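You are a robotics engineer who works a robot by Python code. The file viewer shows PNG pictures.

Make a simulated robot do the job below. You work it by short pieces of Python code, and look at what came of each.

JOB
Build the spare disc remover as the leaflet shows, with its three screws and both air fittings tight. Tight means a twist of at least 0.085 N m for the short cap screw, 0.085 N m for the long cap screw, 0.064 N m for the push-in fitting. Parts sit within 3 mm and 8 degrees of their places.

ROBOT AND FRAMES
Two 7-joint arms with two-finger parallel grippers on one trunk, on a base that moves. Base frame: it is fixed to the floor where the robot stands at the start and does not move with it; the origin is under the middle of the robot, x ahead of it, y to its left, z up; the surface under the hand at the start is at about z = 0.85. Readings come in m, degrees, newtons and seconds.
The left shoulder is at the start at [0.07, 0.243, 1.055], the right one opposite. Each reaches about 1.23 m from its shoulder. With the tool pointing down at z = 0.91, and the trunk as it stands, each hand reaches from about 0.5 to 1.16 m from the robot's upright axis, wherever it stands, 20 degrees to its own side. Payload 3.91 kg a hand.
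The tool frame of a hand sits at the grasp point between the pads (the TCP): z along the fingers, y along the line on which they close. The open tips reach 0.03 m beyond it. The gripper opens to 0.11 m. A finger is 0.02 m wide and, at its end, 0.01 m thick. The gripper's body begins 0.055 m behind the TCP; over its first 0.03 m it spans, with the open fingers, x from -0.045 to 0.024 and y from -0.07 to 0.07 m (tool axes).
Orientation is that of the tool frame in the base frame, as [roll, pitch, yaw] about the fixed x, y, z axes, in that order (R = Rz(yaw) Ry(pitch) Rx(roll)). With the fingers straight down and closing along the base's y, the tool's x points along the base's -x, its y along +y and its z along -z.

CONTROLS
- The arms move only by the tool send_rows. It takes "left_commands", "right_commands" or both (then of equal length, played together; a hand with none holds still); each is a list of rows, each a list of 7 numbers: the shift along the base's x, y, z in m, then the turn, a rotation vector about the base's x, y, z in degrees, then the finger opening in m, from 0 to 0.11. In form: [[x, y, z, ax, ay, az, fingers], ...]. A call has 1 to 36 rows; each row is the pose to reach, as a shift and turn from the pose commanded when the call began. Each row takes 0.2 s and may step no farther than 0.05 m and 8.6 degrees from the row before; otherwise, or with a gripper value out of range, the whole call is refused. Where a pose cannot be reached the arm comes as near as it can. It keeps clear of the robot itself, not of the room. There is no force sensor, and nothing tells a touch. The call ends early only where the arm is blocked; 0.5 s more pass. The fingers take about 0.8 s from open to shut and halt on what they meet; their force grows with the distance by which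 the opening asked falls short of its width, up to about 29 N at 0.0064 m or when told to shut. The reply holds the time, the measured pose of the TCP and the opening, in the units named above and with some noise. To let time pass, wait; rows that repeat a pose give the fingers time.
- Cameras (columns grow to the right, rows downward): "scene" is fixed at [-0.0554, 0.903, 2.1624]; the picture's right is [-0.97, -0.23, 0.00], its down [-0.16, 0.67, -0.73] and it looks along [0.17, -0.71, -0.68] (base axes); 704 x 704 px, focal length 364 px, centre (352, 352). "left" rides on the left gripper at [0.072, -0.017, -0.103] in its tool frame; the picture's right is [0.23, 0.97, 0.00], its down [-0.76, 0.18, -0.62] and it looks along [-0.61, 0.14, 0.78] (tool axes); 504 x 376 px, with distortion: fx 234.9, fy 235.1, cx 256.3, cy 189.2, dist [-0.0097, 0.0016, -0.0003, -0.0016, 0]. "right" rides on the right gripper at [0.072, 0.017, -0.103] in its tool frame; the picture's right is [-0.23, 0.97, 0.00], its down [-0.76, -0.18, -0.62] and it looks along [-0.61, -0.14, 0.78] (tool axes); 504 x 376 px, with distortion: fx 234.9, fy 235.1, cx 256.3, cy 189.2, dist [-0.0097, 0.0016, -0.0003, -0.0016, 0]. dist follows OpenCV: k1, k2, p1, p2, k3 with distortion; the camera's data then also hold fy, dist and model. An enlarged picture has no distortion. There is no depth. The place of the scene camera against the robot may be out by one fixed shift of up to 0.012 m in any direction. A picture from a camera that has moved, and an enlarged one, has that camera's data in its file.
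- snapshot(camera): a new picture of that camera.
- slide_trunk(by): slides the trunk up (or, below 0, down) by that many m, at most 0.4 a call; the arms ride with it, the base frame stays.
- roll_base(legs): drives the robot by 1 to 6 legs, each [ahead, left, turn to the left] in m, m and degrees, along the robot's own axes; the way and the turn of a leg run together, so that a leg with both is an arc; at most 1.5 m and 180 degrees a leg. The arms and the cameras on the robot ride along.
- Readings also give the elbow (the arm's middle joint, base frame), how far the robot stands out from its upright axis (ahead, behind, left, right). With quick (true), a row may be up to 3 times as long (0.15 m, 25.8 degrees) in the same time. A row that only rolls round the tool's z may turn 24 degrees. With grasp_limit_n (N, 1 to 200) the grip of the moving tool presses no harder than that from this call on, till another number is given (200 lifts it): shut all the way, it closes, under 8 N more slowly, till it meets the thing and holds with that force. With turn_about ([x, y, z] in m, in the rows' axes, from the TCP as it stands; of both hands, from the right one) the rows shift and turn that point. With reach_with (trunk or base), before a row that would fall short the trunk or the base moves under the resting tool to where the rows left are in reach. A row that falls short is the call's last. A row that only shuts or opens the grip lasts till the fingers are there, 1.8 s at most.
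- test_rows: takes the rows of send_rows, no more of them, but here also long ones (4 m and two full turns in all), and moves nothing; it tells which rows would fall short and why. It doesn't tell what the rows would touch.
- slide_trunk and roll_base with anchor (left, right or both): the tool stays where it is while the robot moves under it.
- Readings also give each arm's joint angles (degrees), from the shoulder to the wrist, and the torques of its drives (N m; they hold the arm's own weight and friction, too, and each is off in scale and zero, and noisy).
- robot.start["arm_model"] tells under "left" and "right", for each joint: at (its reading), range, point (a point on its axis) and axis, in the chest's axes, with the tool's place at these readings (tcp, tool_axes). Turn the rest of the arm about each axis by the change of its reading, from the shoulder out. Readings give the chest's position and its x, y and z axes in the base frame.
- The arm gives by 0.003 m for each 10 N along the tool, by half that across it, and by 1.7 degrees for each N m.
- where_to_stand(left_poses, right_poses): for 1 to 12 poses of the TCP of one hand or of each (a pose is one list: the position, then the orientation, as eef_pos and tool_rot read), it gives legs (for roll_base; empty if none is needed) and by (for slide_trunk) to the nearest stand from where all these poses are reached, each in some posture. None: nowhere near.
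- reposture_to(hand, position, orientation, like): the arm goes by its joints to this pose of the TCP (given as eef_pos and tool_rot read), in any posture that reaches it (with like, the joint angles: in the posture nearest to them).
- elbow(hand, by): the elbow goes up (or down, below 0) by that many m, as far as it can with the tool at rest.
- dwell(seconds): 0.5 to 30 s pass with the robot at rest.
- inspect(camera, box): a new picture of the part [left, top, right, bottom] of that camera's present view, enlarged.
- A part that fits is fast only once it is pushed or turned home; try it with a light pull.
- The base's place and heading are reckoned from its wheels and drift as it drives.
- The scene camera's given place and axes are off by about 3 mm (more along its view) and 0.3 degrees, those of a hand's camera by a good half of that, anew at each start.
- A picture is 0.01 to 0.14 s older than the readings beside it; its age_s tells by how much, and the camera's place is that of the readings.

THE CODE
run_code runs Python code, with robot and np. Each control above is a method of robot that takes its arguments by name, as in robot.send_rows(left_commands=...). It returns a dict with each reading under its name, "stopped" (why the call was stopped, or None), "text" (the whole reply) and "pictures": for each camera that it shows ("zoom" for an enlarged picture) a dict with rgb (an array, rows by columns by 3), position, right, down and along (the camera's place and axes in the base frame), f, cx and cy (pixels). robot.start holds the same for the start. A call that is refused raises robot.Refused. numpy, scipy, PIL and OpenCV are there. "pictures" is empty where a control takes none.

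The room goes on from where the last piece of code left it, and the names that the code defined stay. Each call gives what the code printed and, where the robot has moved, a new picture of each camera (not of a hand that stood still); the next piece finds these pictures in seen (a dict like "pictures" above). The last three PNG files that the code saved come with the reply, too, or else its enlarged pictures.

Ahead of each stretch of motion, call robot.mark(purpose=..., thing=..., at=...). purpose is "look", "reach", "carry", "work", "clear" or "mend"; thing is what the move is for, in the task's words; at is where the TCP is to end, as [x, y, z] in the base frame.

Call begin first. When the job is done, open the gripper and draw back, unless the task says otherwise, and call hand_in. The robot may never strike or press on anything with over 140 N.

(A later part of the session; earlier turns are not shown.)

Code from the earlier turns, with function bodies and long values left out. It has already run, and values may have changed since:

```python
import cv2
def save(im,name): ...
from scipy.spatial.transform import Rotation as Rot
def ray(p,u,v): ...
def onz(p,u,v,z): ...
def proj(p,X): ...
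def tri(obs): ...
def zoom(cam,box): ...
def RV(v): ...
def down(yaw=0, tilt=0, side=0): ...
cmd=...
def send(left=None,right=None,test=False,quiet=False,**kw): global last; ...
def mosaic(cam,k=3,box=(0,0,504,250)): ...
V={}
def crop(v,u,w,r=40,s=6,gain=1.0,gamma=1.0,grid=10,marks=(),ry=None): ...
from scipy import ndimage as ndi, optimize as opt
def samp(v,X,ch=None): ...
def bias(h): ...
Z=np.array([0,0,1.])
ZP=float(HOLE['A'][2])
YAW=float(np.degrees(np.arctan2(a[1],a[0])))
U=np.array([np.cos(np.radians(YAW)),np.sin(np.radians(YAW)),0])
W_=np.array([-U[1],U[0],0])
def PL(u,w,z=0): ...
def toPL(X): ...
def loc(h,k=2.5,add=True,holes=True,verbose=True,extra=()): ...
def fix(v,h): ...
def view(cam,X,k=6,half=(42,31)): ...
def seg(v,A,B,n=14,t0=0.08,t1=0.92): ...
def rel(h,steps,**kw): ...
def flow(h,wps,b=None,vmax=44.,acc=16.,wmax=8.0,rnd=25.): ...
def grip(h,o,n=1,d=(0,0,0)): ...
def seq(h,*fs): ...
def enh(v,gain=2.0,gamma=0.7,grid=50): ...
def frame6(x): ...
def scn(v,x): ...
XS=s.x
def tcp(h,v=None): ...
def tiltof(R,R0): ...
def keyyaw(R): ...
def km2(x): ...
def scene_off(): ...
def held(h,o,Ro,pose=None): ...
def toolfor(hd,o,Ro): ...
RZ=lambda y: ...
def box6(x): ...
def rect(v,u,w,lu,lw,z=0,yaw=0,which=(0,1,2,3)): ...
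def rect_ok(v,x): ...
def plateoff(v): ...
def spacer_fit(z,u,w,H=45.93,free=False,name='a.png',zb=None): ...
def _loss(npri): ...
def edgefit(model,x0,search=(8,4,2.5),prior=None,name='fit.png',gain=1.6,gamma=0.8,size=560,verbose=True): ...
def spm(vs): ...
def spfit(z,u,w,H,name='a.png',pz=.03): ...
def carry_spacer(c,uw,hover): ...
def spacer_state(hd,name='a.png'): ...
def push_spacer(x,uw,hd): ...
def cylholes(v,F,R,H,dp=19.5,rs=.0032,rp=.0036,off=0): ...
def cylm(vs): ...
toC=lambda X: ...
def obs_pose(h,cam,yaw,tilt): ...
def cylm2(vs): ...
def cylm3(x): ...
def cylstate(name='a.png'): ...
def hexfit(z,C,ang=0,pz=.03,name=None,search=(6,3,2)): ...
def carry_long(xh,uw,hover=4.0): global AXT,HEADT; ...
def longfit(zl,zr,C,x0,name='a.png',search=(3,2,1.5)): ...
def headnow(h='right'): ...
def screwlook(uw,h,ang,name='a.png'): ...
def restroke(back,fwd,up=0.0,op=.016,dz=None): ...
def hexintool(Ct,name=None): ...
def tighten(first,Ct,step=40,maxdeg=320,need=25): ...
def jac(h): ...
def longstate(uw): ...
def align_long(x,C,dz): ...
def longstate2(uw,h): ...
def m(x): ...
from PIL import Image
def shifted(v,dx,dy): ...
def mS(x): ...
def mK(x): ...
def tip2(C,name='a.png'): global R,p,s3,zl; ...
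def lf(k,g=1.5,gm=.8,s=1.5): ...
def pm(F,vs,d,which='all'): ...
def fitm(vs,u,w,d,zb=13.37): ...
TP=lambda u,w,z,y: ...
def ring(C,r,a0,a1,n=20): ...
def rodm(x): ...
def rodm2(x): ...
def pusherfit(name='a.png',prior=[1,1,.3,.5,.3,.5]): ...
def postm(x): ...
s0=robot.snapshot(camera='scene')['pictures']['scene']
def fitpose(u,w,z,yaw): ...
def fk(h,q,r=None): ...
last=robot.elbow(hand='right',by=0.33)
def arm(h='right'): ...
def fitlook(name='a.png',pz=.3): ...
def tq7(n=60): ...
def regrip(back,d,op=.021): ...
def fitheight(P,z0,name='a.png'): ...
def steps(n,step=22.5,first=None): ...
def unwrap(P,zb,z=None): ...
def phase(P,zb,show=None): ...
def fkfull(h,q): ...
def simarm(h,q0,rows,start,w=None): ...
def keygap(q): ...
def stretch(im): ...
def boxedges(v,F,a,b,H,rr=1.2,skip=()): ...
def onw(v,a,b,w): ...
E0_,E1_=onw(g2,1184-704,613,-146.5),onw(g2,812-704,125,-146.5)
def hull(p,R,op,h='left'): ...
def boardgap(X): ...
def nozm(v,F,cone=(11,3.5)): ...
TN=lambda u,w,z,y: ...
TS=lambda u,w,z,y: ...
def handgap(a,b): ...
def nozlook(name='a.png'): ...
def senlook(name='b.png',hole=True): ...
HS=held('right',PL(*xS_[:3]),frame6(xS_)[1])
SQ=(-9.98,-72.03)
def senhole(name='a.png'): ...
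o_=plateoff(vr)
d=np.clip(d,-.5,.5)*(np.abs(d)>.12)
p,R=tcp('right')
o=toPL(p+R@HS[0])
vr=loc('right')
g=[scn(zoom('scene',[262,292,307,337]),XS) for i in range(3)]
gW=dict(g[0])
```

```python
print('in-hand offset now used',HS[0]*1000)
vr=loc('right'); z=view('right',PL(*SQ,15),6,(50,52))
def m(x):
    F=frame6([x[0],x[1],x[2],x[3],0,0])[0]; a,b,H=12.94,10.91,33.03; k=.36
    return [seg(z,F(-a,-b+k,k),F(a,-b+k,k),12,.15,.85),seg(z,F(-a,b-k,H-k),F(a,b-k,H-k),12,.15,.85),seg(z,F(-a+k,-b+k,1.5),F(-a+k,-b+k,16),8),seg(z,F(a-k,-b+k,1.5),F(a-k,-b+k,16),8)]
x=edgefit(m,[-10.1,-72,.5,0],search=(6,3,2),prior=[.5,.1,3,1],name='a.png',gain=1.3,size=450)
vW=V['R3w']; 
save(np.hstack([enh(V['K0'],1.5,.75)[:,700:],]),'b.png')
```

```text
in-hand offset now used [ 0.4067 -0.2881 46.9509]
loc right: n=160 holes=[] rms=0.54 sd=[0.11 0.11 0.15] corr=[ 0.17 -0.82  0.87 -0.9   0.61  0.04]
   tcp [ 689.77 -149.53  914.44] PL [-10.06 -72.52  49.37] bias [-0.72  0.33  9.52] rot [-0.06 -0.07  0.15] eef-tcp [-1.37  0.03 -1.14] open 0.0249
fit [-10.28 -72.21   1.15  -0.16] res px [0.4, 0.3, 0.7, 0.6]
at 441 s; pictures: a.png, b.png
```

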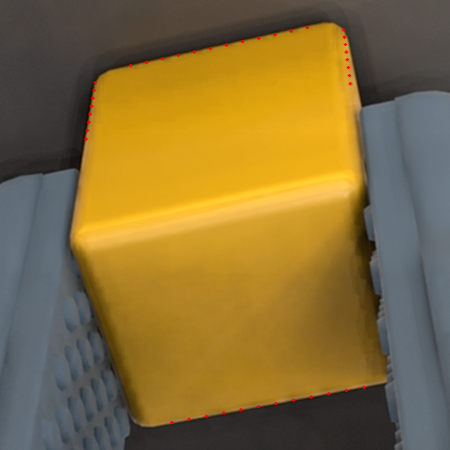

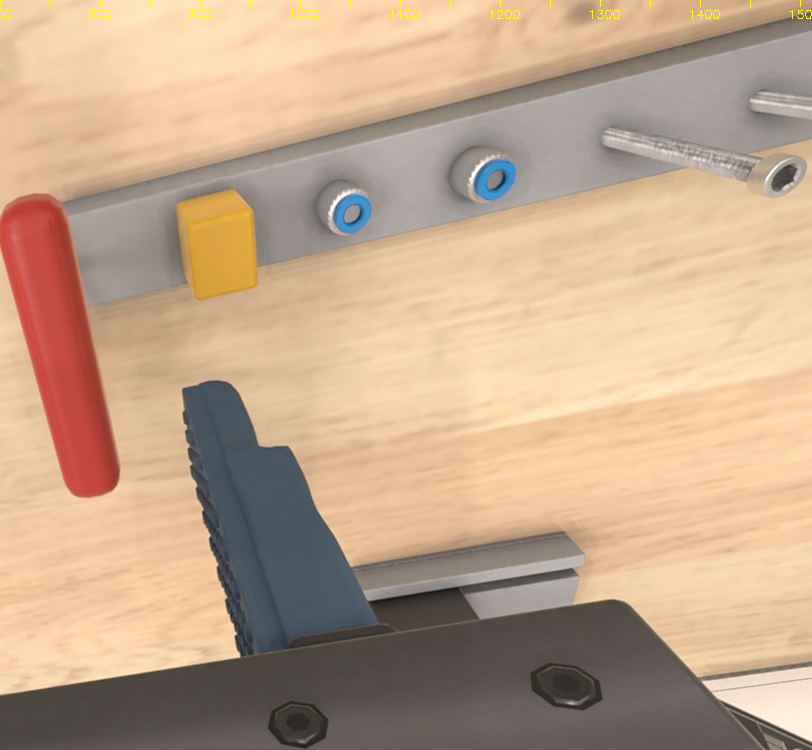

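```python
vW=V['R3w']; gW=V['wallS']
def T2(a,b,n): X,e=tri([(vW,*a),(gW,*b)]); print(n,toPL(X),np.round(np.array(e)*1000,1)); return X
T2((411,383),(301,581),'rack corner bottom'); T2((391,404),(295,536),'rack corner top'); T2((262,423),(167,494),'mid block far corner top'); T2((356,409),(261,524),'mid block near corner')
T2((284,447),(133,521),'long wall bottom corner')
for n,q in (('short wall +v edge',(286,247)),('short wall -v edge',(199,82))):
    for zz in (2,5): print(n,zz,toPL(onz(vW,*q,ZP+zz/1000)))
def onu(v,a,b,u):
    o,d=ray(v,a,b); O=PL(u,0,0); t=((O-o)@U)/(d@U); return o+t*d
for u in (92,95,98): print(u,'short',toPL(onu(vW,286,247,u)),toPL(onu(vW,199,82,u)),toPL(onu(vW,100,338,u)),'scene',toPL(onu(gW,365,438,u)),toPL(onu(gW,444,362,u)))
for u in (135,138,141): print(u,'long',toPL(onu(vW,284,447,u)),toPL(onu(vW,168,555,u)))
save(np.hstack([enh(vW,1.8,.7)[:,:520],np.pad(enh(gW,1.5,.75),((0,46),(0,0),(0,0)))]),'a.png')
```

```text
rack corner bottom [  79.16 -421.6   -14.2 ] [0.1 0.1]
rack corner top [  78.78 -421.96    6.45] [0. 0.]
mid block far corner top [ 134.08 -421.44    5.72] [0.5 0.5]
mid block near corner [  93.43 -421.97    6.48] [0.1 0.1]
long wall bottom corner [ 137.89 -407.27    0.69] [1.2 1.2]
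short wall +v edge 2 [  89.9  -481.68    2.  ]
short wall +v edge 5 [  87.92 -482.17    5.  ]
short wall -v edge 2 [  89.48 -530.      2.  ]
short wall -v edge 5 [  87.49 -529.93    5.  ]
92 short [  92.   -481.17   -1.16] [  92.   -530.08   -1.81] [  92.   -481.95   88.21] scene [  92.   -483.15    2.12] [  92.   -533.53    1.78]
95 short [  95.   -480.44   -5.68] [  95.   -530.17   -6.35] [  95.   -481.24   85.2 ] scene [  95.   -486.7    -1.51] [  95.   -537.22   -1.85]
98 short [  98.   -479.71  -10.21] [  98.   -530.27  -10.88] [  98.   -480.52   82.18] scene [  98.   -490.25   -5.13] [  98.   -540.92   -5.48]
135 long [ 135.   -408.34    2.3 ] [ 135.   -408.22   76.56]
138 long [ 138.   -406.76   -1.29] [ 138.   -406.64   73.97]
141 long [ 141.   -405.18   -4.89] [ 141.   -405.06   71.38]
at 441 s; pictures: a.png
```

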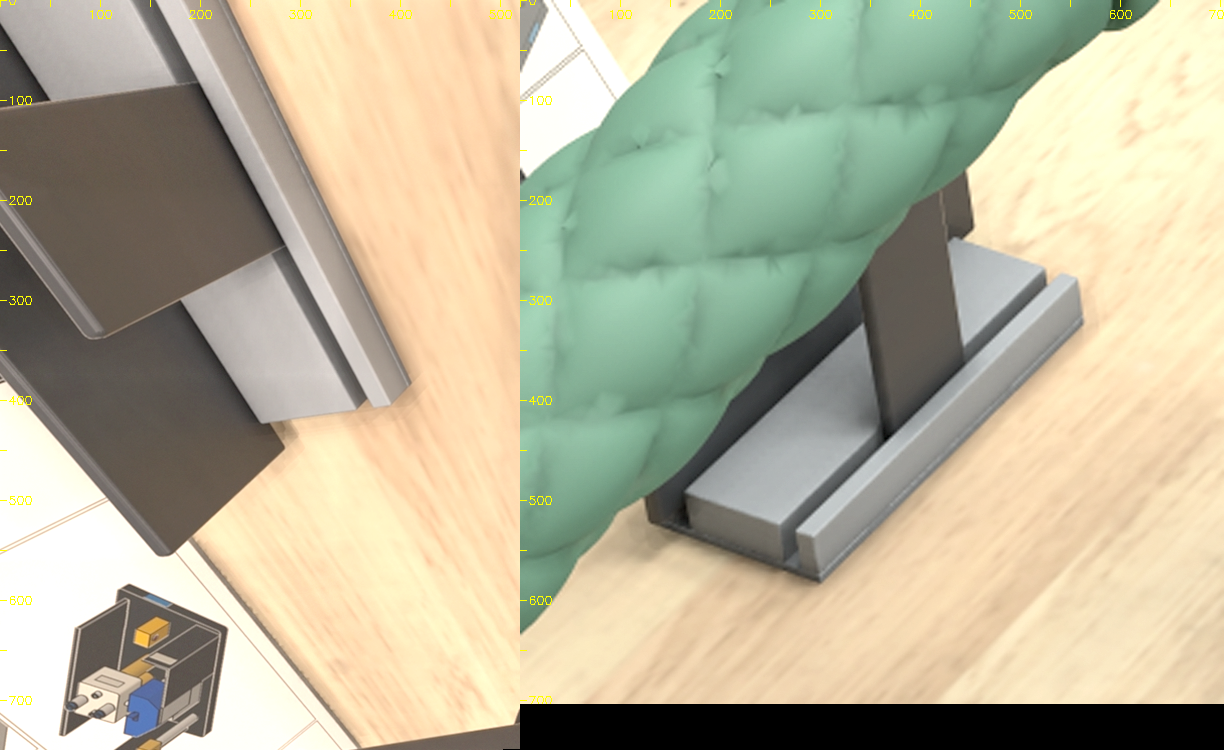

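```python
Hh=cv2.getPerspectiveTransform(np.float32([[1011,80],[1298,84],[1029,516],[1325,518]]),np.float32([[180,24],[180,-142],[-46,24],[-46,-142]]))
print(cv2.perspectiveTransform(np.float32([[[1275,109],[1298,493],[1063,103],[1146,104],[1200,274]]]),Hh).round(1))
p,R=tcp('right'); R90=down(YAW+90); gW1=PL(90,-506.5,103); BRw=(np.array([-.4,1.2,3.5])/1000,RV([0,.05,.1]))
pb=seq('right',lambda:grip('right',0,1,(0,0,5.5)),lambda:grip('right',.034,1),lambda:flow('right',[(p+Z*.05,None,.034,22),(PL(30,-260,165),R90,.032),(gW1+Z*.06,R90,.03),(gW1,R90,.03,18)],BRw,rnd=30))
pb=pb[1:]
Q=simarm('right',last['right_joint angles'],pb,cmd['right']); print('key gap',round(min(keygap(q) for q in Q)),Q[-1].round(0),toPL(fkfull('right',Q[-1])[0][3]).round(0))
for b in pb: print(toPL(b[0]+BRw[0]).round(0),end='')
r=send(right=pb,test=True); assert 'every row' in r['text']
Image.fromarray(seen['scene']['rgb']).resize((64,64)).save('a.png')
```

```text
[[[ 166.4 -127.7]
  [ -33.5 -127.6]
  [ 168.1   -5.4]
  [ 168.2  -53.2]
  [  78.7  -79.1]]]
key gap 177 [ 123.   77. -117.  103.   97.  -93.  -52.] [-337. -780.  270.]
[-10. -72.  49.][-10. -72.  59.][-10. -72.  79.][ -8. -80.  99.][  -3. -107.  111.][   6. -145.  125.][  14. -184.  138.][  22. -223.  152.][  31. -262.  163.][  40. -303.  165.][  50. -344.  164.][  60. -384.  164.][  70. -425.  164.][  80. -465.  163.][  87. -494.  161.][  90. -505.  147.][  90. -506.  130.][  90. -506.  113.][  90. -506.  103.]every row is in reach
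at 441 s; pictures: scene, a.png
```

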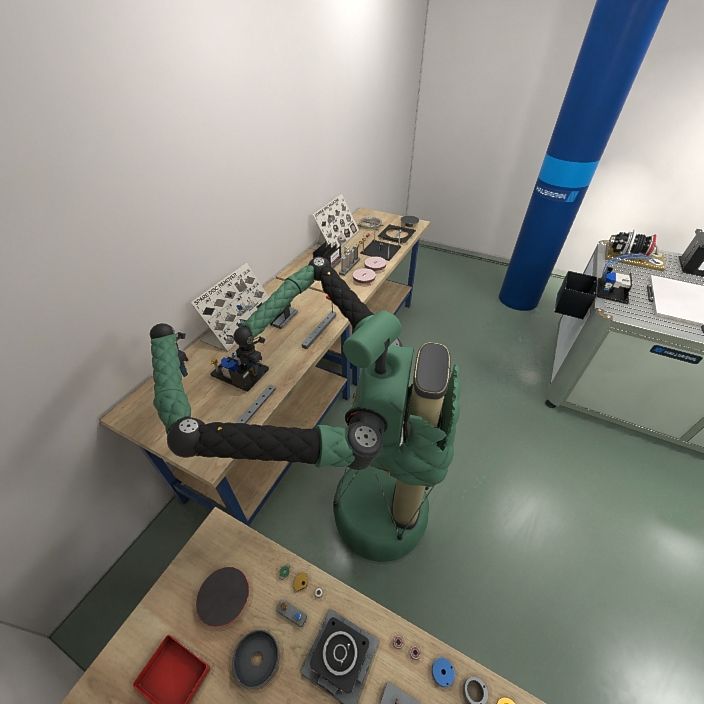

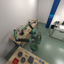

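```python
robot.mark(purpose='reach',thing='short wall',at=gW1.tolist())
send(right=pb,quiet=True); arm(); vr=loc('right')
V['W1']=fix(mosaic('right',4,(130,0,380,230)),'right'); save(enh(V['W1'],1.6,.7),'a.png')
```

```text
right [121.1, 77.4, -115.5, 103.3, 97.2, -93.0, -52.0] elbow [-339. -783.  269.] ['[220.0, -120.0]']
loc right: n=400 holes=[] rms=0.23 sd=[0.11 0.1  0.08] corr=[-0.16 -1.21  0.82 -0.32 -0.61 -0.42]
   tcp [ 685.62 -595.5   967.6 ] PL [  89.92 -507.16  102.53] bias [-0.63  0.58  3.03] rot [0.14 0.07 0.08] eef-tcp [-2.02  0.5  -0.1 ] open 0.0308
at 445 s; pictures: scene, right, a.png
```

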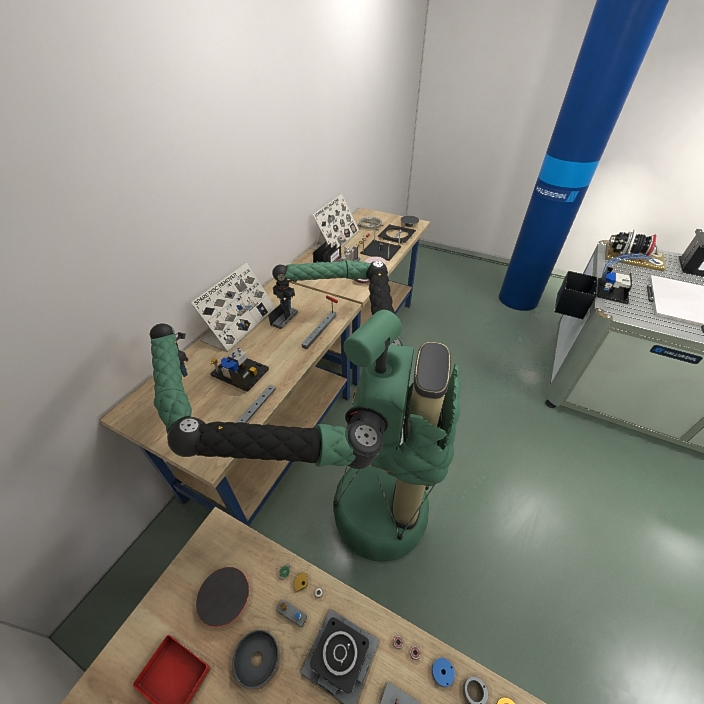

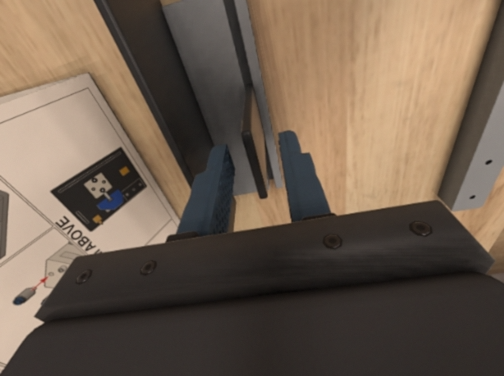

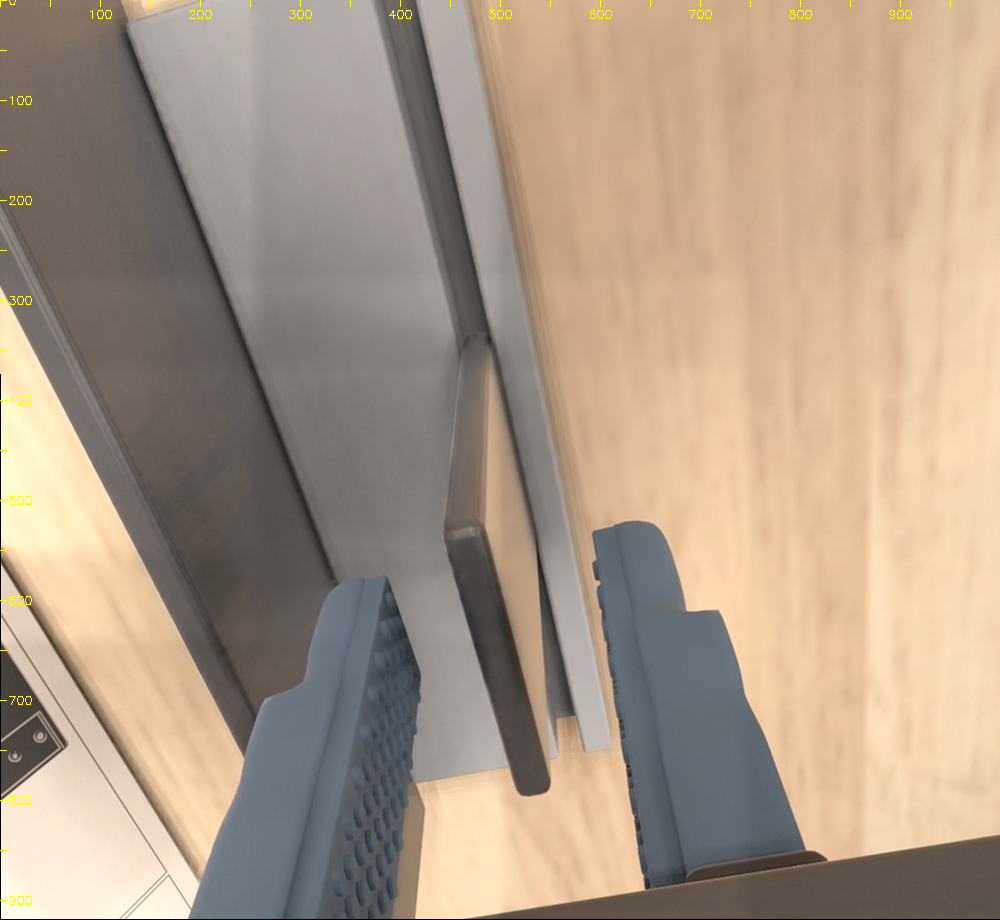

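```python
w1=V['W1']; w0=V['R3w']
def wallend(v,F,b,H,t=3.0,k=.3,z0=12,farv=True):
    """wall along the frame's y, seen from its -y end and a little from -x"""
    M=[seg(v,F(t,-b+1,z0),F(t,-b+1,H),16,.05,.9),seg(v,F(t-k,-b,H-k),F(t-k,b,H-k),14),seg(v,F(-t,b-k,H-k),F(t,b-k,H-k),6,.25,.75),seg(v,F(-t+.5,-b,H),F(-t+.5,b,H),14)]
    if farv: M.append(seg(v,F(-t,b-1,z0+25),F(-t,b-1,H),10,.05,.9))
    return M
def wallside(v,F,b,H,t=3.0,k=.3,z0=10):
    return [seg(v,F(-t+1,b,z0),F(-t+1,b,H),14),seg(v,F(-t+1,-b,z0),F(-t+1,-b,H*.7),10),seg(v,F(t-k,-5,H-k),F(t-k,b,H-k),8)]
def m(x):
    F=frame6([x[0],x[1],0,x[2],x[3],x[4]])[0]
    return wallend(w1,F,x[5],x[6])+wallside(w0,F,x[5],x[6])
xw=edgefit(m,[90,-506.5,0,0,0,24.5,91],search=(12,8,5,3,2),prior=[2,2,1,.2,1.5,2,4],name='a.png',gain=1.6,gamma=.7,size=640)
```

```text
fit [  89.69 -506.49   -0.66   -0.03   -0.     23.56   91.7 ] res px [0.2, 0.8, 0.2, 1.5, 0.2, 0.3, 0.0, 0.2]
at 445 s; pictures: a.png
```

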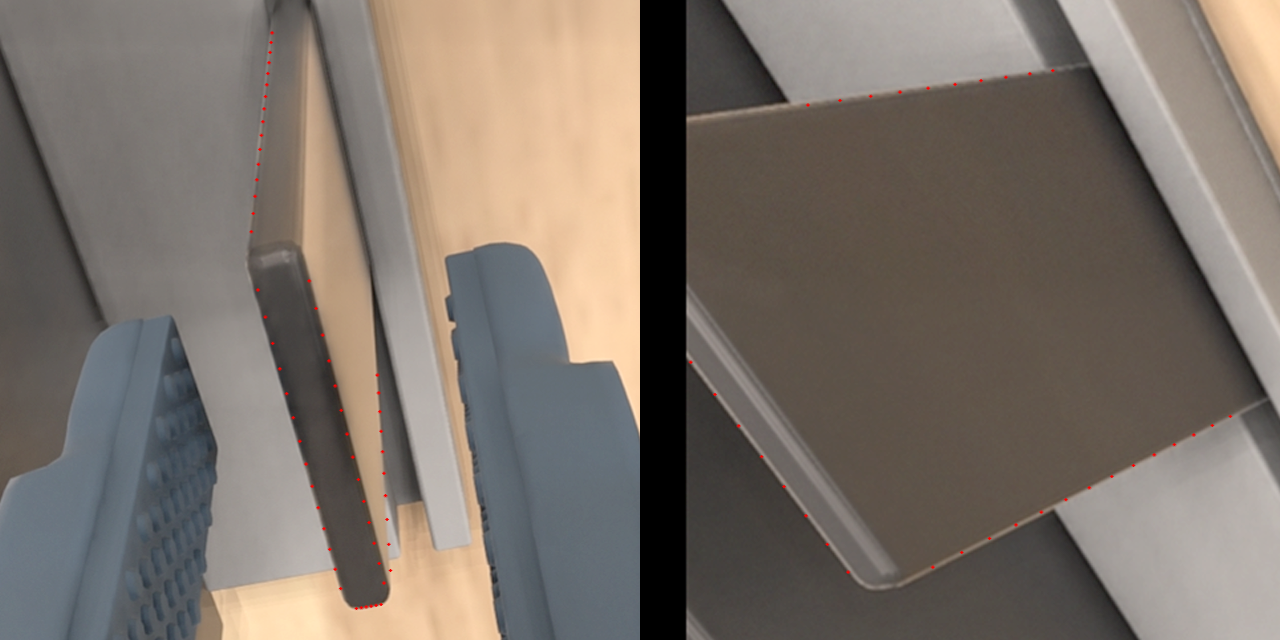

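```python
def mL(x):
    F=frame6([x[0],x[1],0,x[2],0,x[3]])[0]; b,H=x[4],x[5]; t=3;k=.3
    return [seg(w1,F(t-k,-48,H-k),F(t-k,5,H-k),14),seg(w1,F(-t+.5,-55,H),F(-t+.5,10,H),14),seg(w0,F(-t+1,b,4),F(-t+1,b,H),14),seg(w0,F(t-k,45,H-k),F(t-k,b,H-k),12),seg(w0,F(-t,b-10,x[6]),F(-t,b-1,x[6]),6)]
xL=edgefit(mL,[138,-506.5,0,0,100,76,1],search=(12,8,5,3,2),prior=[2,.1,.5,.3,2,4,2],name='b.png',gain=1.6,gamma=.7,size=500)
send(right=seq('right',lambda:grip('right',.018,1,(-.2,.6,0)),lambda:grip('right',0,1)),quiet=True); print(last['right_opening'])
vr=loc('right'); GW=tcp('right',vr); w2=V['W2']=view('right',PL(90,-515,60),6,(42,75))
def m2(x):
    F=frame6([x[0],x[1],0,x[2],x[3],x[4]])[0]; b,H,t,k=24,91.7,3,.3
    return [seg(w2,F(t,-b+1,12),F(t,-b+1,H),16,.05,.9),seg(w2,F(-t+.3,-b+.6,25),F(-t+.3,-b+.6,H),16,.05,.9),seg(w2,F(-t,b-k,H-k),F(t,b-k,H-k),6,.25,.75),seg(w2,F(t-k,12,H-k),F(t-k,b-1,H-k),6)]
xw2=edgefit(m2,[89.7,-506.5,0,0,0],search=(6,3,2),prior=[1,.5,.5,.1,1],name='a.png',gain=1.6,gamma=.7,size=800)
```

```text
fit [ 137.97 -506.5    -0.2     0.09   99.55   74.94    1.49] res px [0.7, 0.5, 0.0, 0.1, 0.0]
0.0051
loc right: n=400 holes=[] rms=0.21 sd=[0.11 0.09 0.05] corr=[ 0.87 -1.57  0.8  -0.38 -0.87  1.42]
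   tcp [ 686.26 -594.39  967.76] PL [  90.29 -505.93  102.69] bias [0.07 1.06 3.19] rot [0.24 0.12 0.07] eef-tcp [-1.46  0.59 -1.26] open 0.0051
fit [  89.75 -505.99   -0.42   -0.02    0.19] res px [0.2, 0.0, 0.6, 0.3]
at 446 s; pictures: scene, right, b.png, a.png
```

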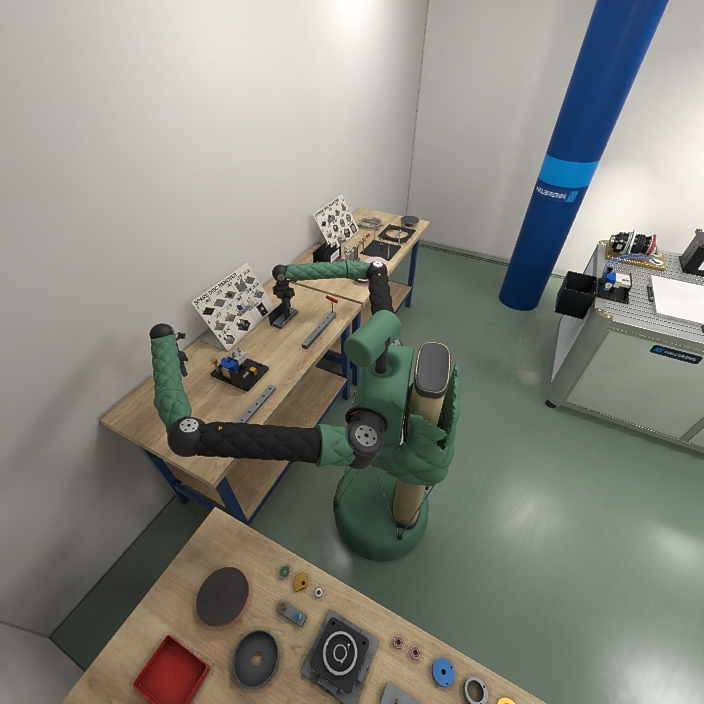

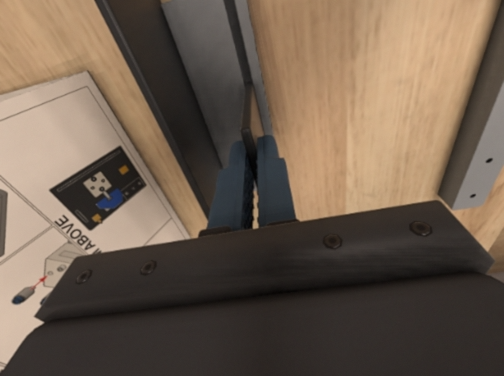

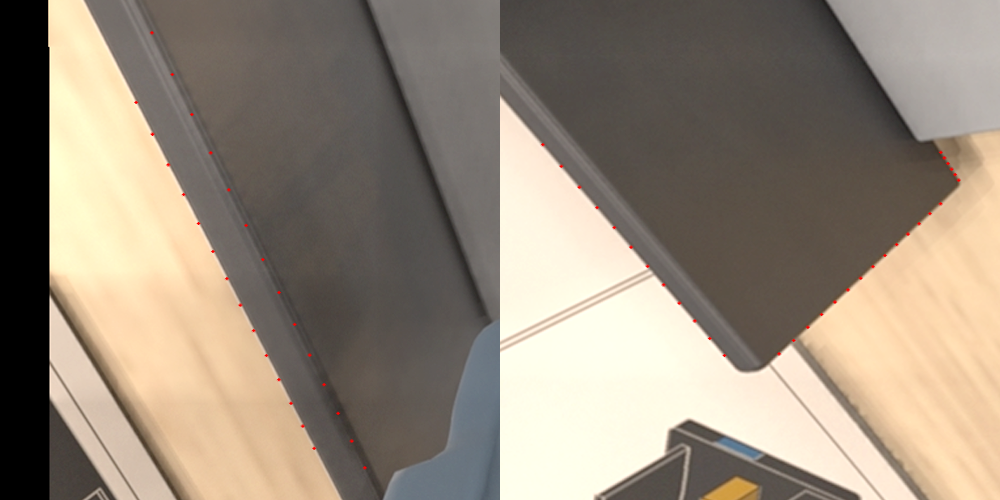

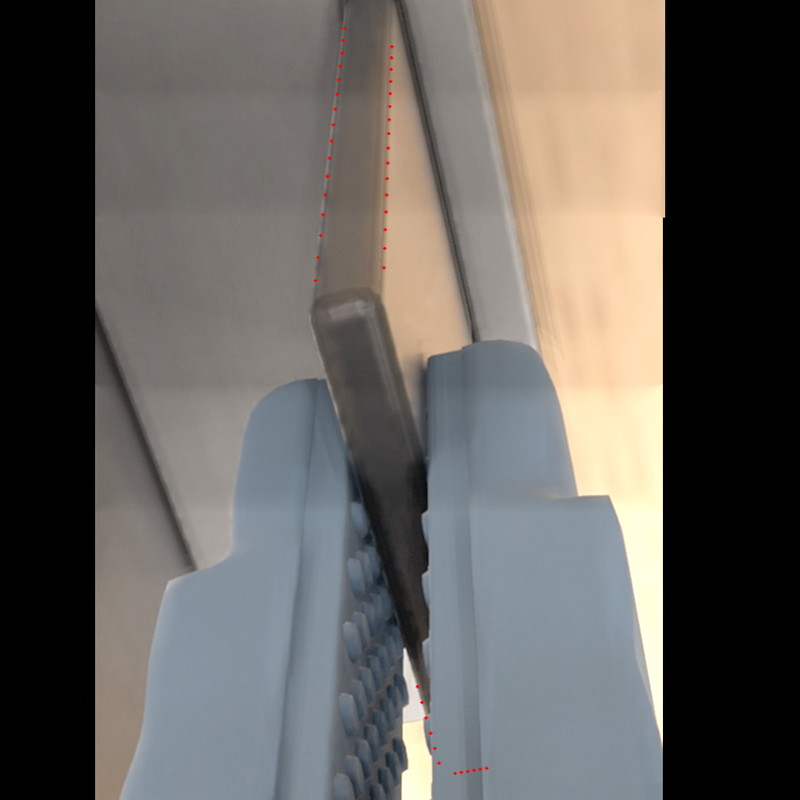

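```python
HW=held('right',PL(89.85,-506.5,1.4),RZ(keyyaw(GW[1])-90),GW); print(HW[0]*1000)
TW=lambda u,w,z,y:toolfor(HW,PL(u,w,z),RZ(y)); SE=(170.05,-30.14); br=bias('right'); BRe=(np.array([-.5,1.2,3.3])/1000,RV([.1,.15,.1]))
pb=flow('right',[(GW[0]+Z*.03+BRe[0]-br[0],None,0,12),(*TW(98,-370,55,0),0),(*TW(168,-170,55,0),0),(*TW(SE[0],SE[1]-3,48,0),0),(*TW(*SE,19,0),0,14)],BRe,rnd=14)
Q=simarm('right',last['right_joint angles'],pb,cmd['right']); print('key gap',round(min(keygap(q) for q in Q)),Q[-1].round(0),'board',min(round(boardgap(hull(b[0]+BRe[0],b[1],.01,'right')),1) for b in pb),'hands',round(min(handgap(cmd['left'],b) for b in pb)))
r=send(right=pb,test=True); assert 'every row' in r['text']
robot.mark(purpose='carry',thing='short wall',at=TW(*SE,0,0)[0].tolist())
send(right=pb,quiet=True); arm(); vr=loc('right'); plateoff(vr); p,R=tcp('right',vr); o=p+R@HW[0]; print('wall',toPL(o),tiltof(R@HW[1],RZ(0)))
w3=view('right',o-W_*.02,6,(42,42)); save(enh(w3,2.2,.65),'a.png')
q=proj(s0,o+Z*.02); bxW=[q[0]-20,q[1]-20,q[0]+20,q[1]+20]
def scz(b,n=3):
    g=[scn(zoom('scene',b),XS) for i in range(n)]; o=dict(g[0]); o['rgb']=np.mean([k['rgb'] for k in g],0).astype(np.uint8); o.pop('lg',None); return o
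g4=scz(bxW); save(enh(g4,2.2,.65),'b.png')
```

```text
[  0.9538   0.2126 101.2921]
Traceback (most recent call last):
  File "code207", line 4, in <module>
    Q=simarm('right',last['right_joint angles'],pb,cmd['right']); print('key gap',round(min(keygap(q) for q in Q)),Q[-1].round(0),'board',min(round(boardgap(hull(b[0]+BRe[0],b[1],.01,'right')),1) for b in pb),'hands',round(min(handgap(cmd['left'],b) for b in pb)))
                                                                                                                                          ~~~^^^^^^^^^^^^^^^^^^^^^^^^^^^^^^^^^^^^^^^^^^^^^^^^^^^^^^^^^^^^^^^^^^^
  File "code207", line 4, in <genexpr>
    Q=simarm('right',last['right_joint angles'],pb,cmd['right']); print('key gap',round(min(keygap(q) for q in Q)),Q[-1].round(0),'board',min(round(boardgap(hull(b[0]+BRe[0],b[1],.01,'right')),1) for b in pb),'hands',round(min(handgap(cmd['left'],b) for b in pb)))
                                                                                                                                                    ~~~~~~~~^^^^^^^^^^^^^^^^^^^^^^^^^^^^^^^^^^^^
  File "code189", line 13, in boardgap
    a=(X-E0_)@e; b=(X-E0_)@n; c=(X-E0_)@W_; Lb=np.linalg.norm(E1_-E0_)
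                   ~~~~~~~^~
numpy._core._exceptions._UFuncNoLoopError: ufunc 'matmul' did not contain a loop with signature matching types (dtype('float64'), dtype('<U18')) -> None
at 446 s; pictures: none, as the robot has not moved
```

```python
def boardgap(X):
    e=(E1_-E0_)/np.linalg.norm(E1_-E0_); n=np.cross(e,W_); a=(X-E0_)@e; b=(X-E0_)@n; c=(X-E0_)@W_; Lb=np.linalg.norm(E1_-E0_)
    return np.sqrt(np.clip(np.maximum(-a,a-Lb),0,None)**2+np.clip(np.abs(b)-.003,0,None)**2+np.clip(c,0,None)**2).min()*1000
gb_=min(round(boardgap(hull(b[0]+BRe[0],b[1],.01,'right')),1) for b in pb); gh=round(min(handgap(cmd['left'],b) for b in pb)); gk=round(min(keygap(q) for q in Q))
print('key gap',gk,Q[-1].round(0),'board',gb_,'hands',gh)
r=send(right=pb,test=True); assert 'every row' in r['text'] and gb_>20 and gh>40 and gk>110
robot.mark(purpose='carry',thing='short wall',at=TW(*SE,0,0)[0].tolist())
send(right=pb,quiet=True); arm(); vr=loc('right'); plateoff(vr); p,R=tcp('right',vr); o=p+R@HW[0]; print('wall',toPL(o),tiltof(R@HW[1],RZ(0)))
w3=view('right',o-W_*.02,6,(42,42)); save(enh(w3,2.2,.65),'a.png')
q=proj(s0,o+Z*.02); bxW=[q[0]-20,q[1]-20,q[0]+20,q[1]+20]
def scz(b,n=3):
    g=[scn(zoom('scene',b),XS) for i in range(n)]; o=dict(g[0]); o['rgb']=np.mean([k['rgb'] for k in g],0).astype(np.uint8); o.pop('lg',None); return o
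g4=scz(bxW); save(enh(g4,2.2,.65),'b.png')
```

```text
key gap 179 [ 111.   32. -110.   86.  108.  -83.  -27.] board 93.0 hands 43
every row is in reach
right [112.4, 32.5, -111.0, 86.9, 109.1, -82.6, -26.9] elbow [ -99. -460.  366.] ['[210.0, -140.0]']
loc right: n=400 holes=[] rms=0.34 sd=[0.06 0.11 0.08] corr=[-0.65 -0.86  0.31 -0.68 -0.12  0.21]
   tcp [ 875.79 -149.63  985.05] PL [170.84 -29.23 119.98] bias [-0.08  1.45  2.99] rot [0.12 0.23 0.09] eef-tcp [-0.39 -0.27 -0.35] open 0.0051
plate landmarks off by {}
wall [170.26 -29.8   18.69] [ 0.02  0.08 -0.01]
at 450 s; pictures: scene, right, a.png, b.png
```

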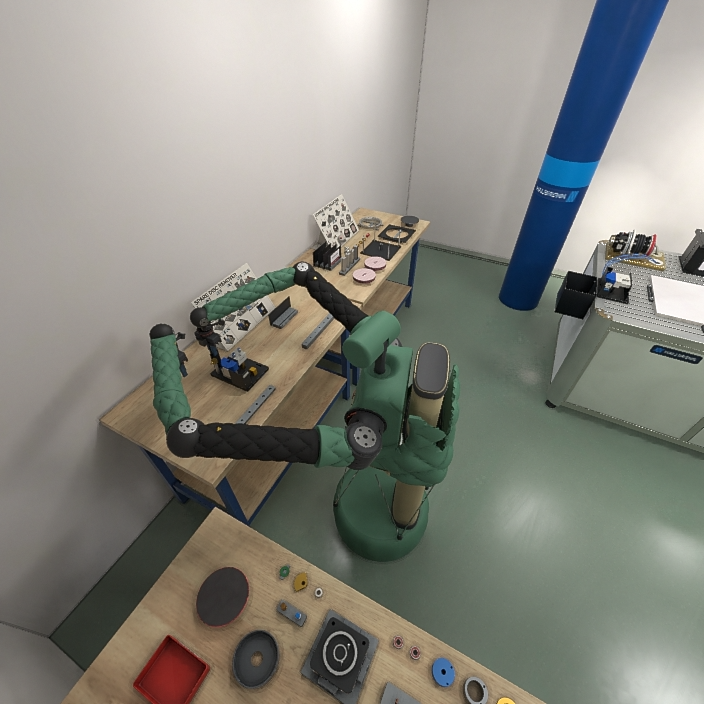

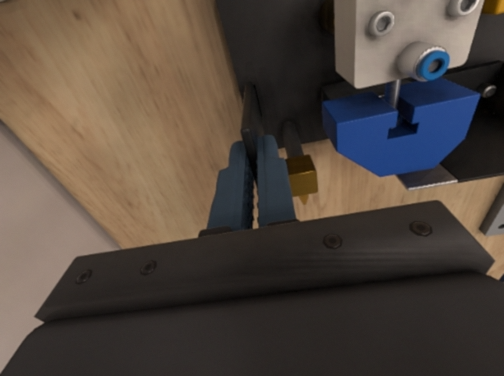

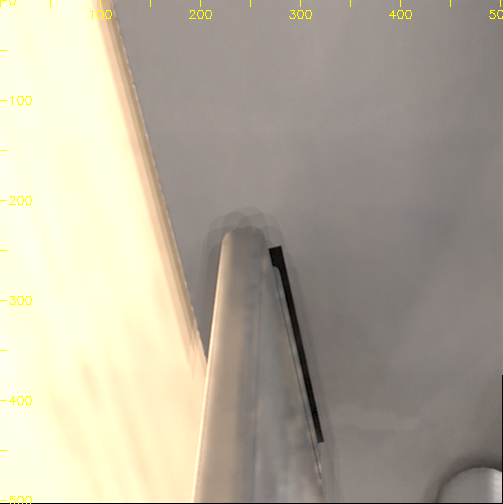

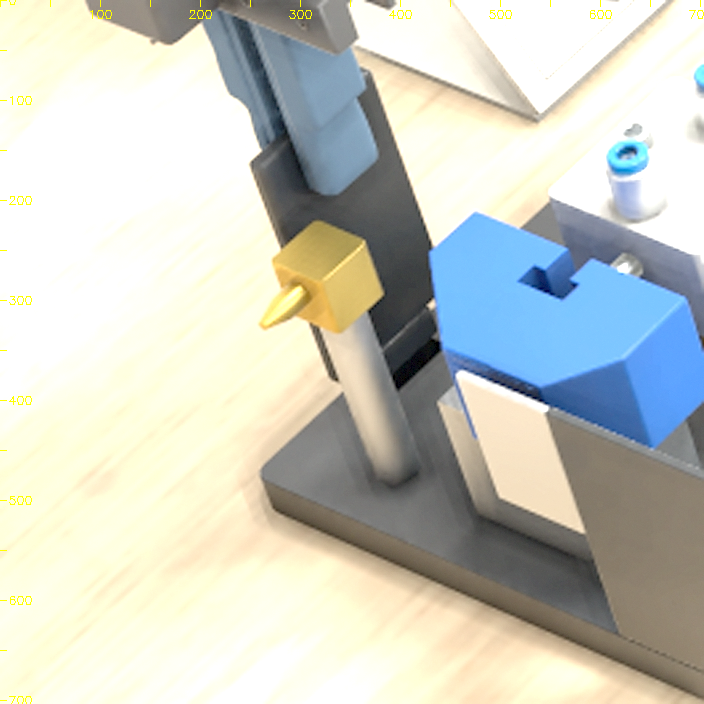

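```python
def avgview(h,X,k,half,n=4):
    vs=[view(h,X,k,half) for i in range(n)]; v=dict(vs[0]); acc=[]
    for w in vs:
        # bring to the first one's pixel frame
        dx,dy=v['cx']-w['cx'],v['cy']-w['cy']; acc.append(cv2.warpAffine(w['rgb'].astype(np.float32),np.float32([[1,0,dx],[0,1,dy]]),v['rgb'].shape[1::-1],flags=cv2.INTER_CUBIC,borderMode=cv2.BORDER_REPLICATE))
    v['rgb']=np.clip(np.mean(acc,0),0,255).astype(np.uint8); v.pop('lg',None); return v
w3=avgview('right',o-W_*.02-Z*.005,6,(42,31)); Ro=R@HW[1]; F=lambda a,b,c:o+Ro@np.array([a,b,c])/1000
xs4=edgefit(lambda y:[seg(w3,PL(y[0]-3.25,y[1]-15.2,0),PL(y[0]-3.25,y[1]+15.2,0),14),seg(w3,PL(y[0]-3.0,y[1]-15.2,0),PL(y[0]-1.8,y[1]-15.2,0),5)],SE,search=(5,3,2),name=None)
mk=np.array([F(-3,b,c) for b,c in ((-24,0),(-15,0),(-15,-12),(15,-12),(24,0),(0,-12),(0,0))]+[F(3,-24,0)]+[PL(SE[0]-3.25,SE[1]+b,0) for b in (-15.2,15.2)])
c1=crop(w3,*proj(w3,F(0,-17,0)),50,8,2.6,.65,0,marks=[proj(w3,mk)]); c2=crop(w3,*proj(w3,F(0,14,-5)),50,8,2.6,.65,0,marks=[proj(w3,mk)])
save(np.hstack([c1,c2]),'a.png'); print(proj(w3,mk).round(1),proj(w3,F(0,-17,0)))
```

```text
fit [169.86 -30.18] res px [0.0, 0.0]
[[261.7 164.2]
 [276.9 232.2]
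 [276.8 207.1]
 [320.  401.9]
 [334.  487.1]
 [299.3 308.7]
 [300.4 337.3]
 [218.4 174.9]
 [278.8 189.7]
 [321.4 384.1]] [252.3581 222.5529]
at 450 s; pictures: a.png
```

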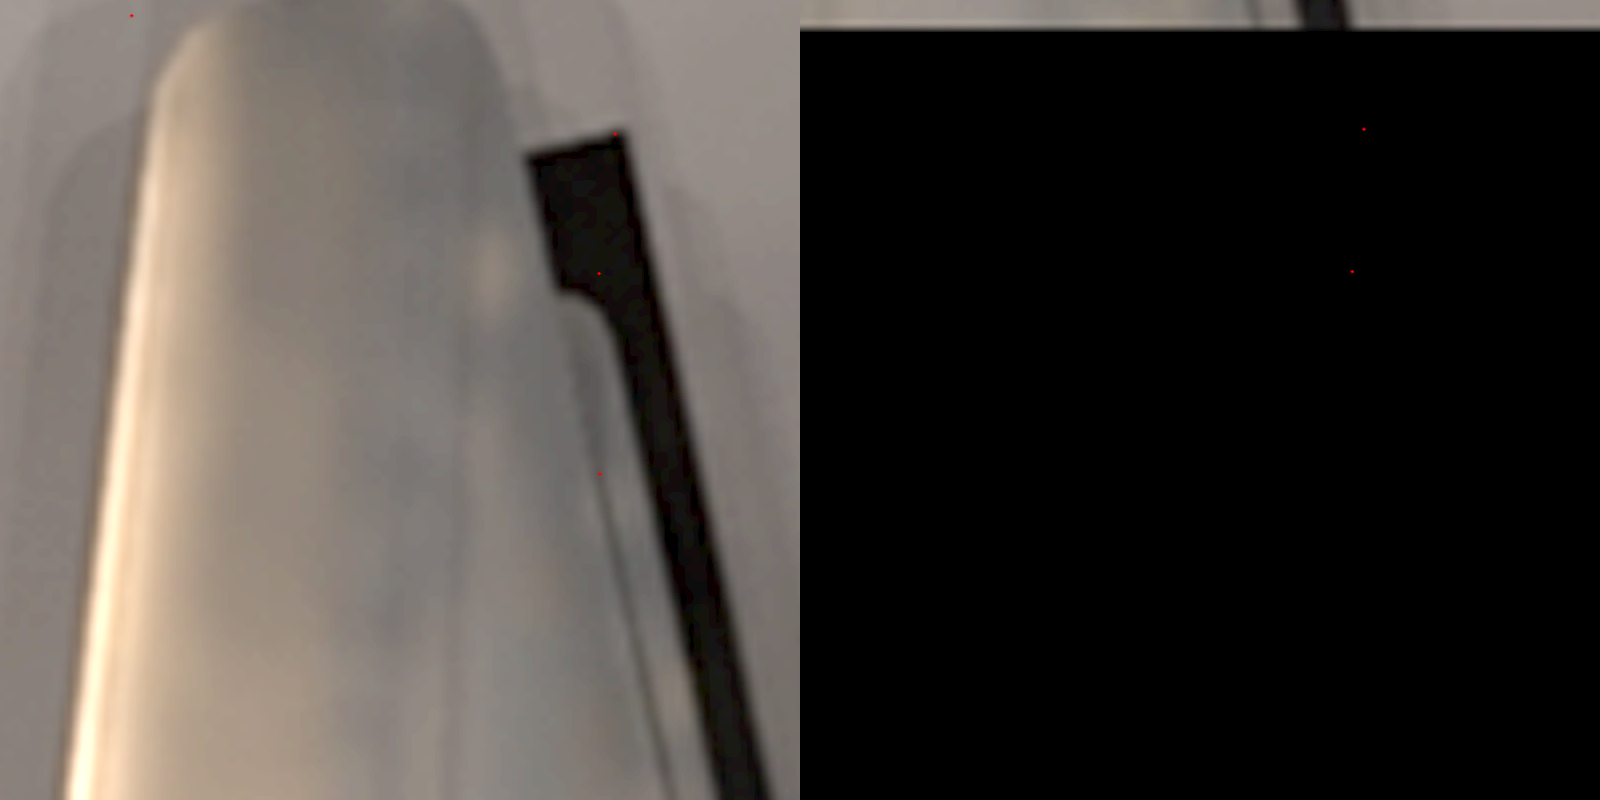

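```python
def wallnow():
    v=loc('right'); p,R=tcp('right',v); o=p+R@HW[0]; print('wall',toPL(o),tiltof(R@HW[1],RZ(WY)),last['right_opening']); return toPL(o),v
WY=0
send(right=rel('right',[(-.2,-.4,-2,1),(-.2,-.4,-5.5,1),(-.2,-.4,-10,1)]),quiet=True)
o_,v=wallnow(); w3=view('right',PL(170,-40,5),6,(42,42)); save(enh(w3,2.2,.65),'a.png')
if o_[2]<9.8:
    send(right=rel('right',[(0,0,-4.5,1),(0,0,-o_[2],1),(0,0,-o_[2]-4,1)]),quiet=True)
    o_,v=wallnow(); w3=view('right',PL(170,-40,5),6,(42,42)); save(np.hstack([enh(w3,2.2,.65),cv2.resize(enh(scz(bxW),2.2,.65),(504,504))]),'a.png')
```

```text
loc right: n=400 holes=[] rms=0.32 sd=[0.05 0.11 0.08] corr=[-0.58 -0.37  0.5   0.17 -1.24  1.22]
   tcp [ 874.66 -149.67  976.25] PL [169.76 -29.53 111.18] bias [-0.91  1.75  4.19] rot [0.06 0.08 0.06] eef-tcp [-1.56  0.87 -1.85] open 0.0051
wall [169.46 -30.15   9.89] [-0.04 -0.07 -0.04] 0.0051
at 451 s; pictures: scene, right, a.png
```

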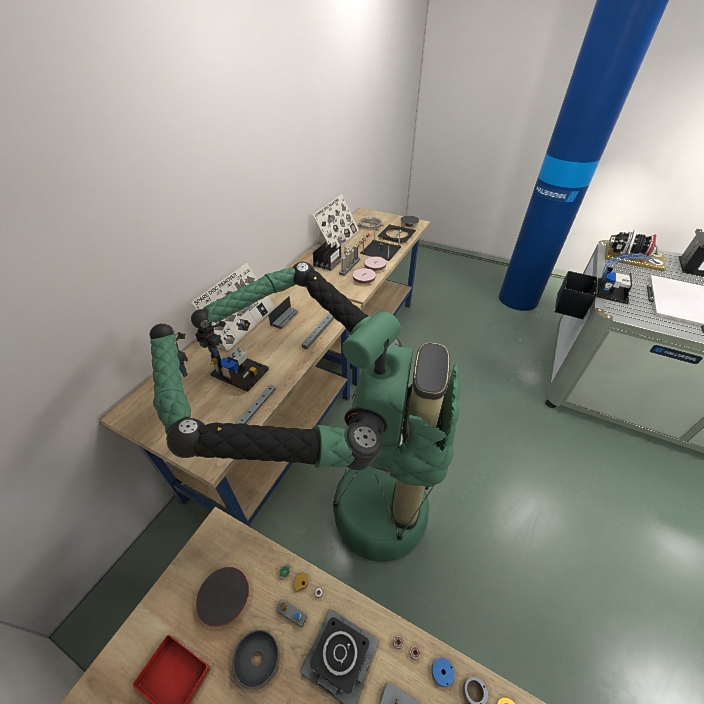

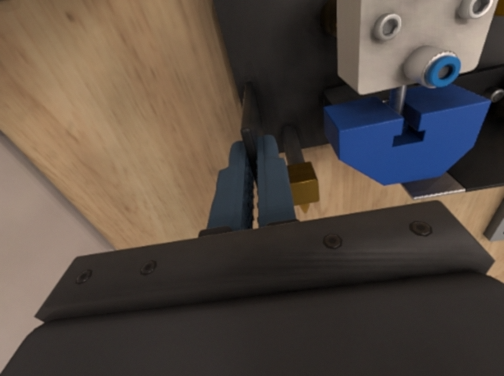

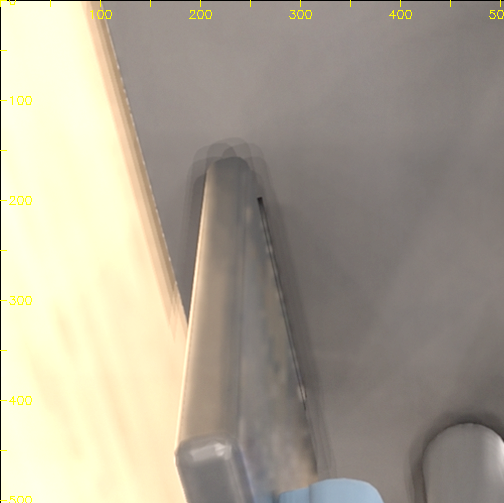

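```python
send(right=rel('right',[(.4,0,-1,1),(.4,0,-3.5,1)]),quiet=True)
o_,v=wallnow()
if o_[2]<8.3:
    send(right=rel('right',[(0,0,-o_[2]*.6,1),(0,0,-o_[2],1),(0,0,-o_[2]-4,1)]),quiet=True)
    o_,v=wallnow()
w3=view('right',PL(170,-40,5),6,(42,42)); save(np.hstack([enh(w3,2.2,.65),cv2.resize(enh(scz(bxW),2.2,.65),(504,504))]),'a.png')
```

```text
loc right: n=400 holes=[] rms=0.38 sd=[0.05 0.11 0.08] corr=[ 0.35 -0.31  0.88  0.3   0.52  0.85]
   tcp [ 874.75 -149.66  972.33] PL [169.84 -29.5  107.26] bias [-1.21  1.85  3.77] rot [0.08 0.13 0.09] eef-tcp [-0.15  0.16 -0.23] open 0.0051
wall [169.44 -30.1    5.97] [-0.02 -0.02 -0.01] 0.0051
loc right: n=400 holes=[] rms=0.54 sd=[0.05 0.12 0.09] corr=[-0.74  0.95  1.14 -0.85 -0.97  0.57]
   tcp [ 874.49 -149.56  967.75] PL [169.56 -29.47 102.68] bias [-1.48  1.95  9.15] rot [ 0.04 -0.05  0.09] eef-tcp [-0.89 -0.84 -0.35] open 0.0051
wall [169.49 -30.06   1.38] [-0.06 -0.2  -0.01] 0.0051
Traceback (most recent call last):
  File "code211", line 6, in <module>
    w3=view('right',PL(170,-40,5),6,(42,42)); save(np.hstack([enh(w3,2.2,.65),cv2.resize(enh(scz(bxW),2.2,.65),(504,504))]),'a.png')
                                                   ~~~~~~~~~^^^^^^^^^^^^^^^^^^^^^^^^^^^^^^^^^^^^^^^^^^^^^^^^^^^^^^^^^^^^^^^
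ValueError: all the input array dimensions except for the concatenation axis must match exactly, but along dimension 0, the array at index 0 has size 503 and the array at index 1 has size 504
at 453 s; pictures: scene, right, 3228_zoom.png, 3229_zoom.png, 3230_zoom.png
```

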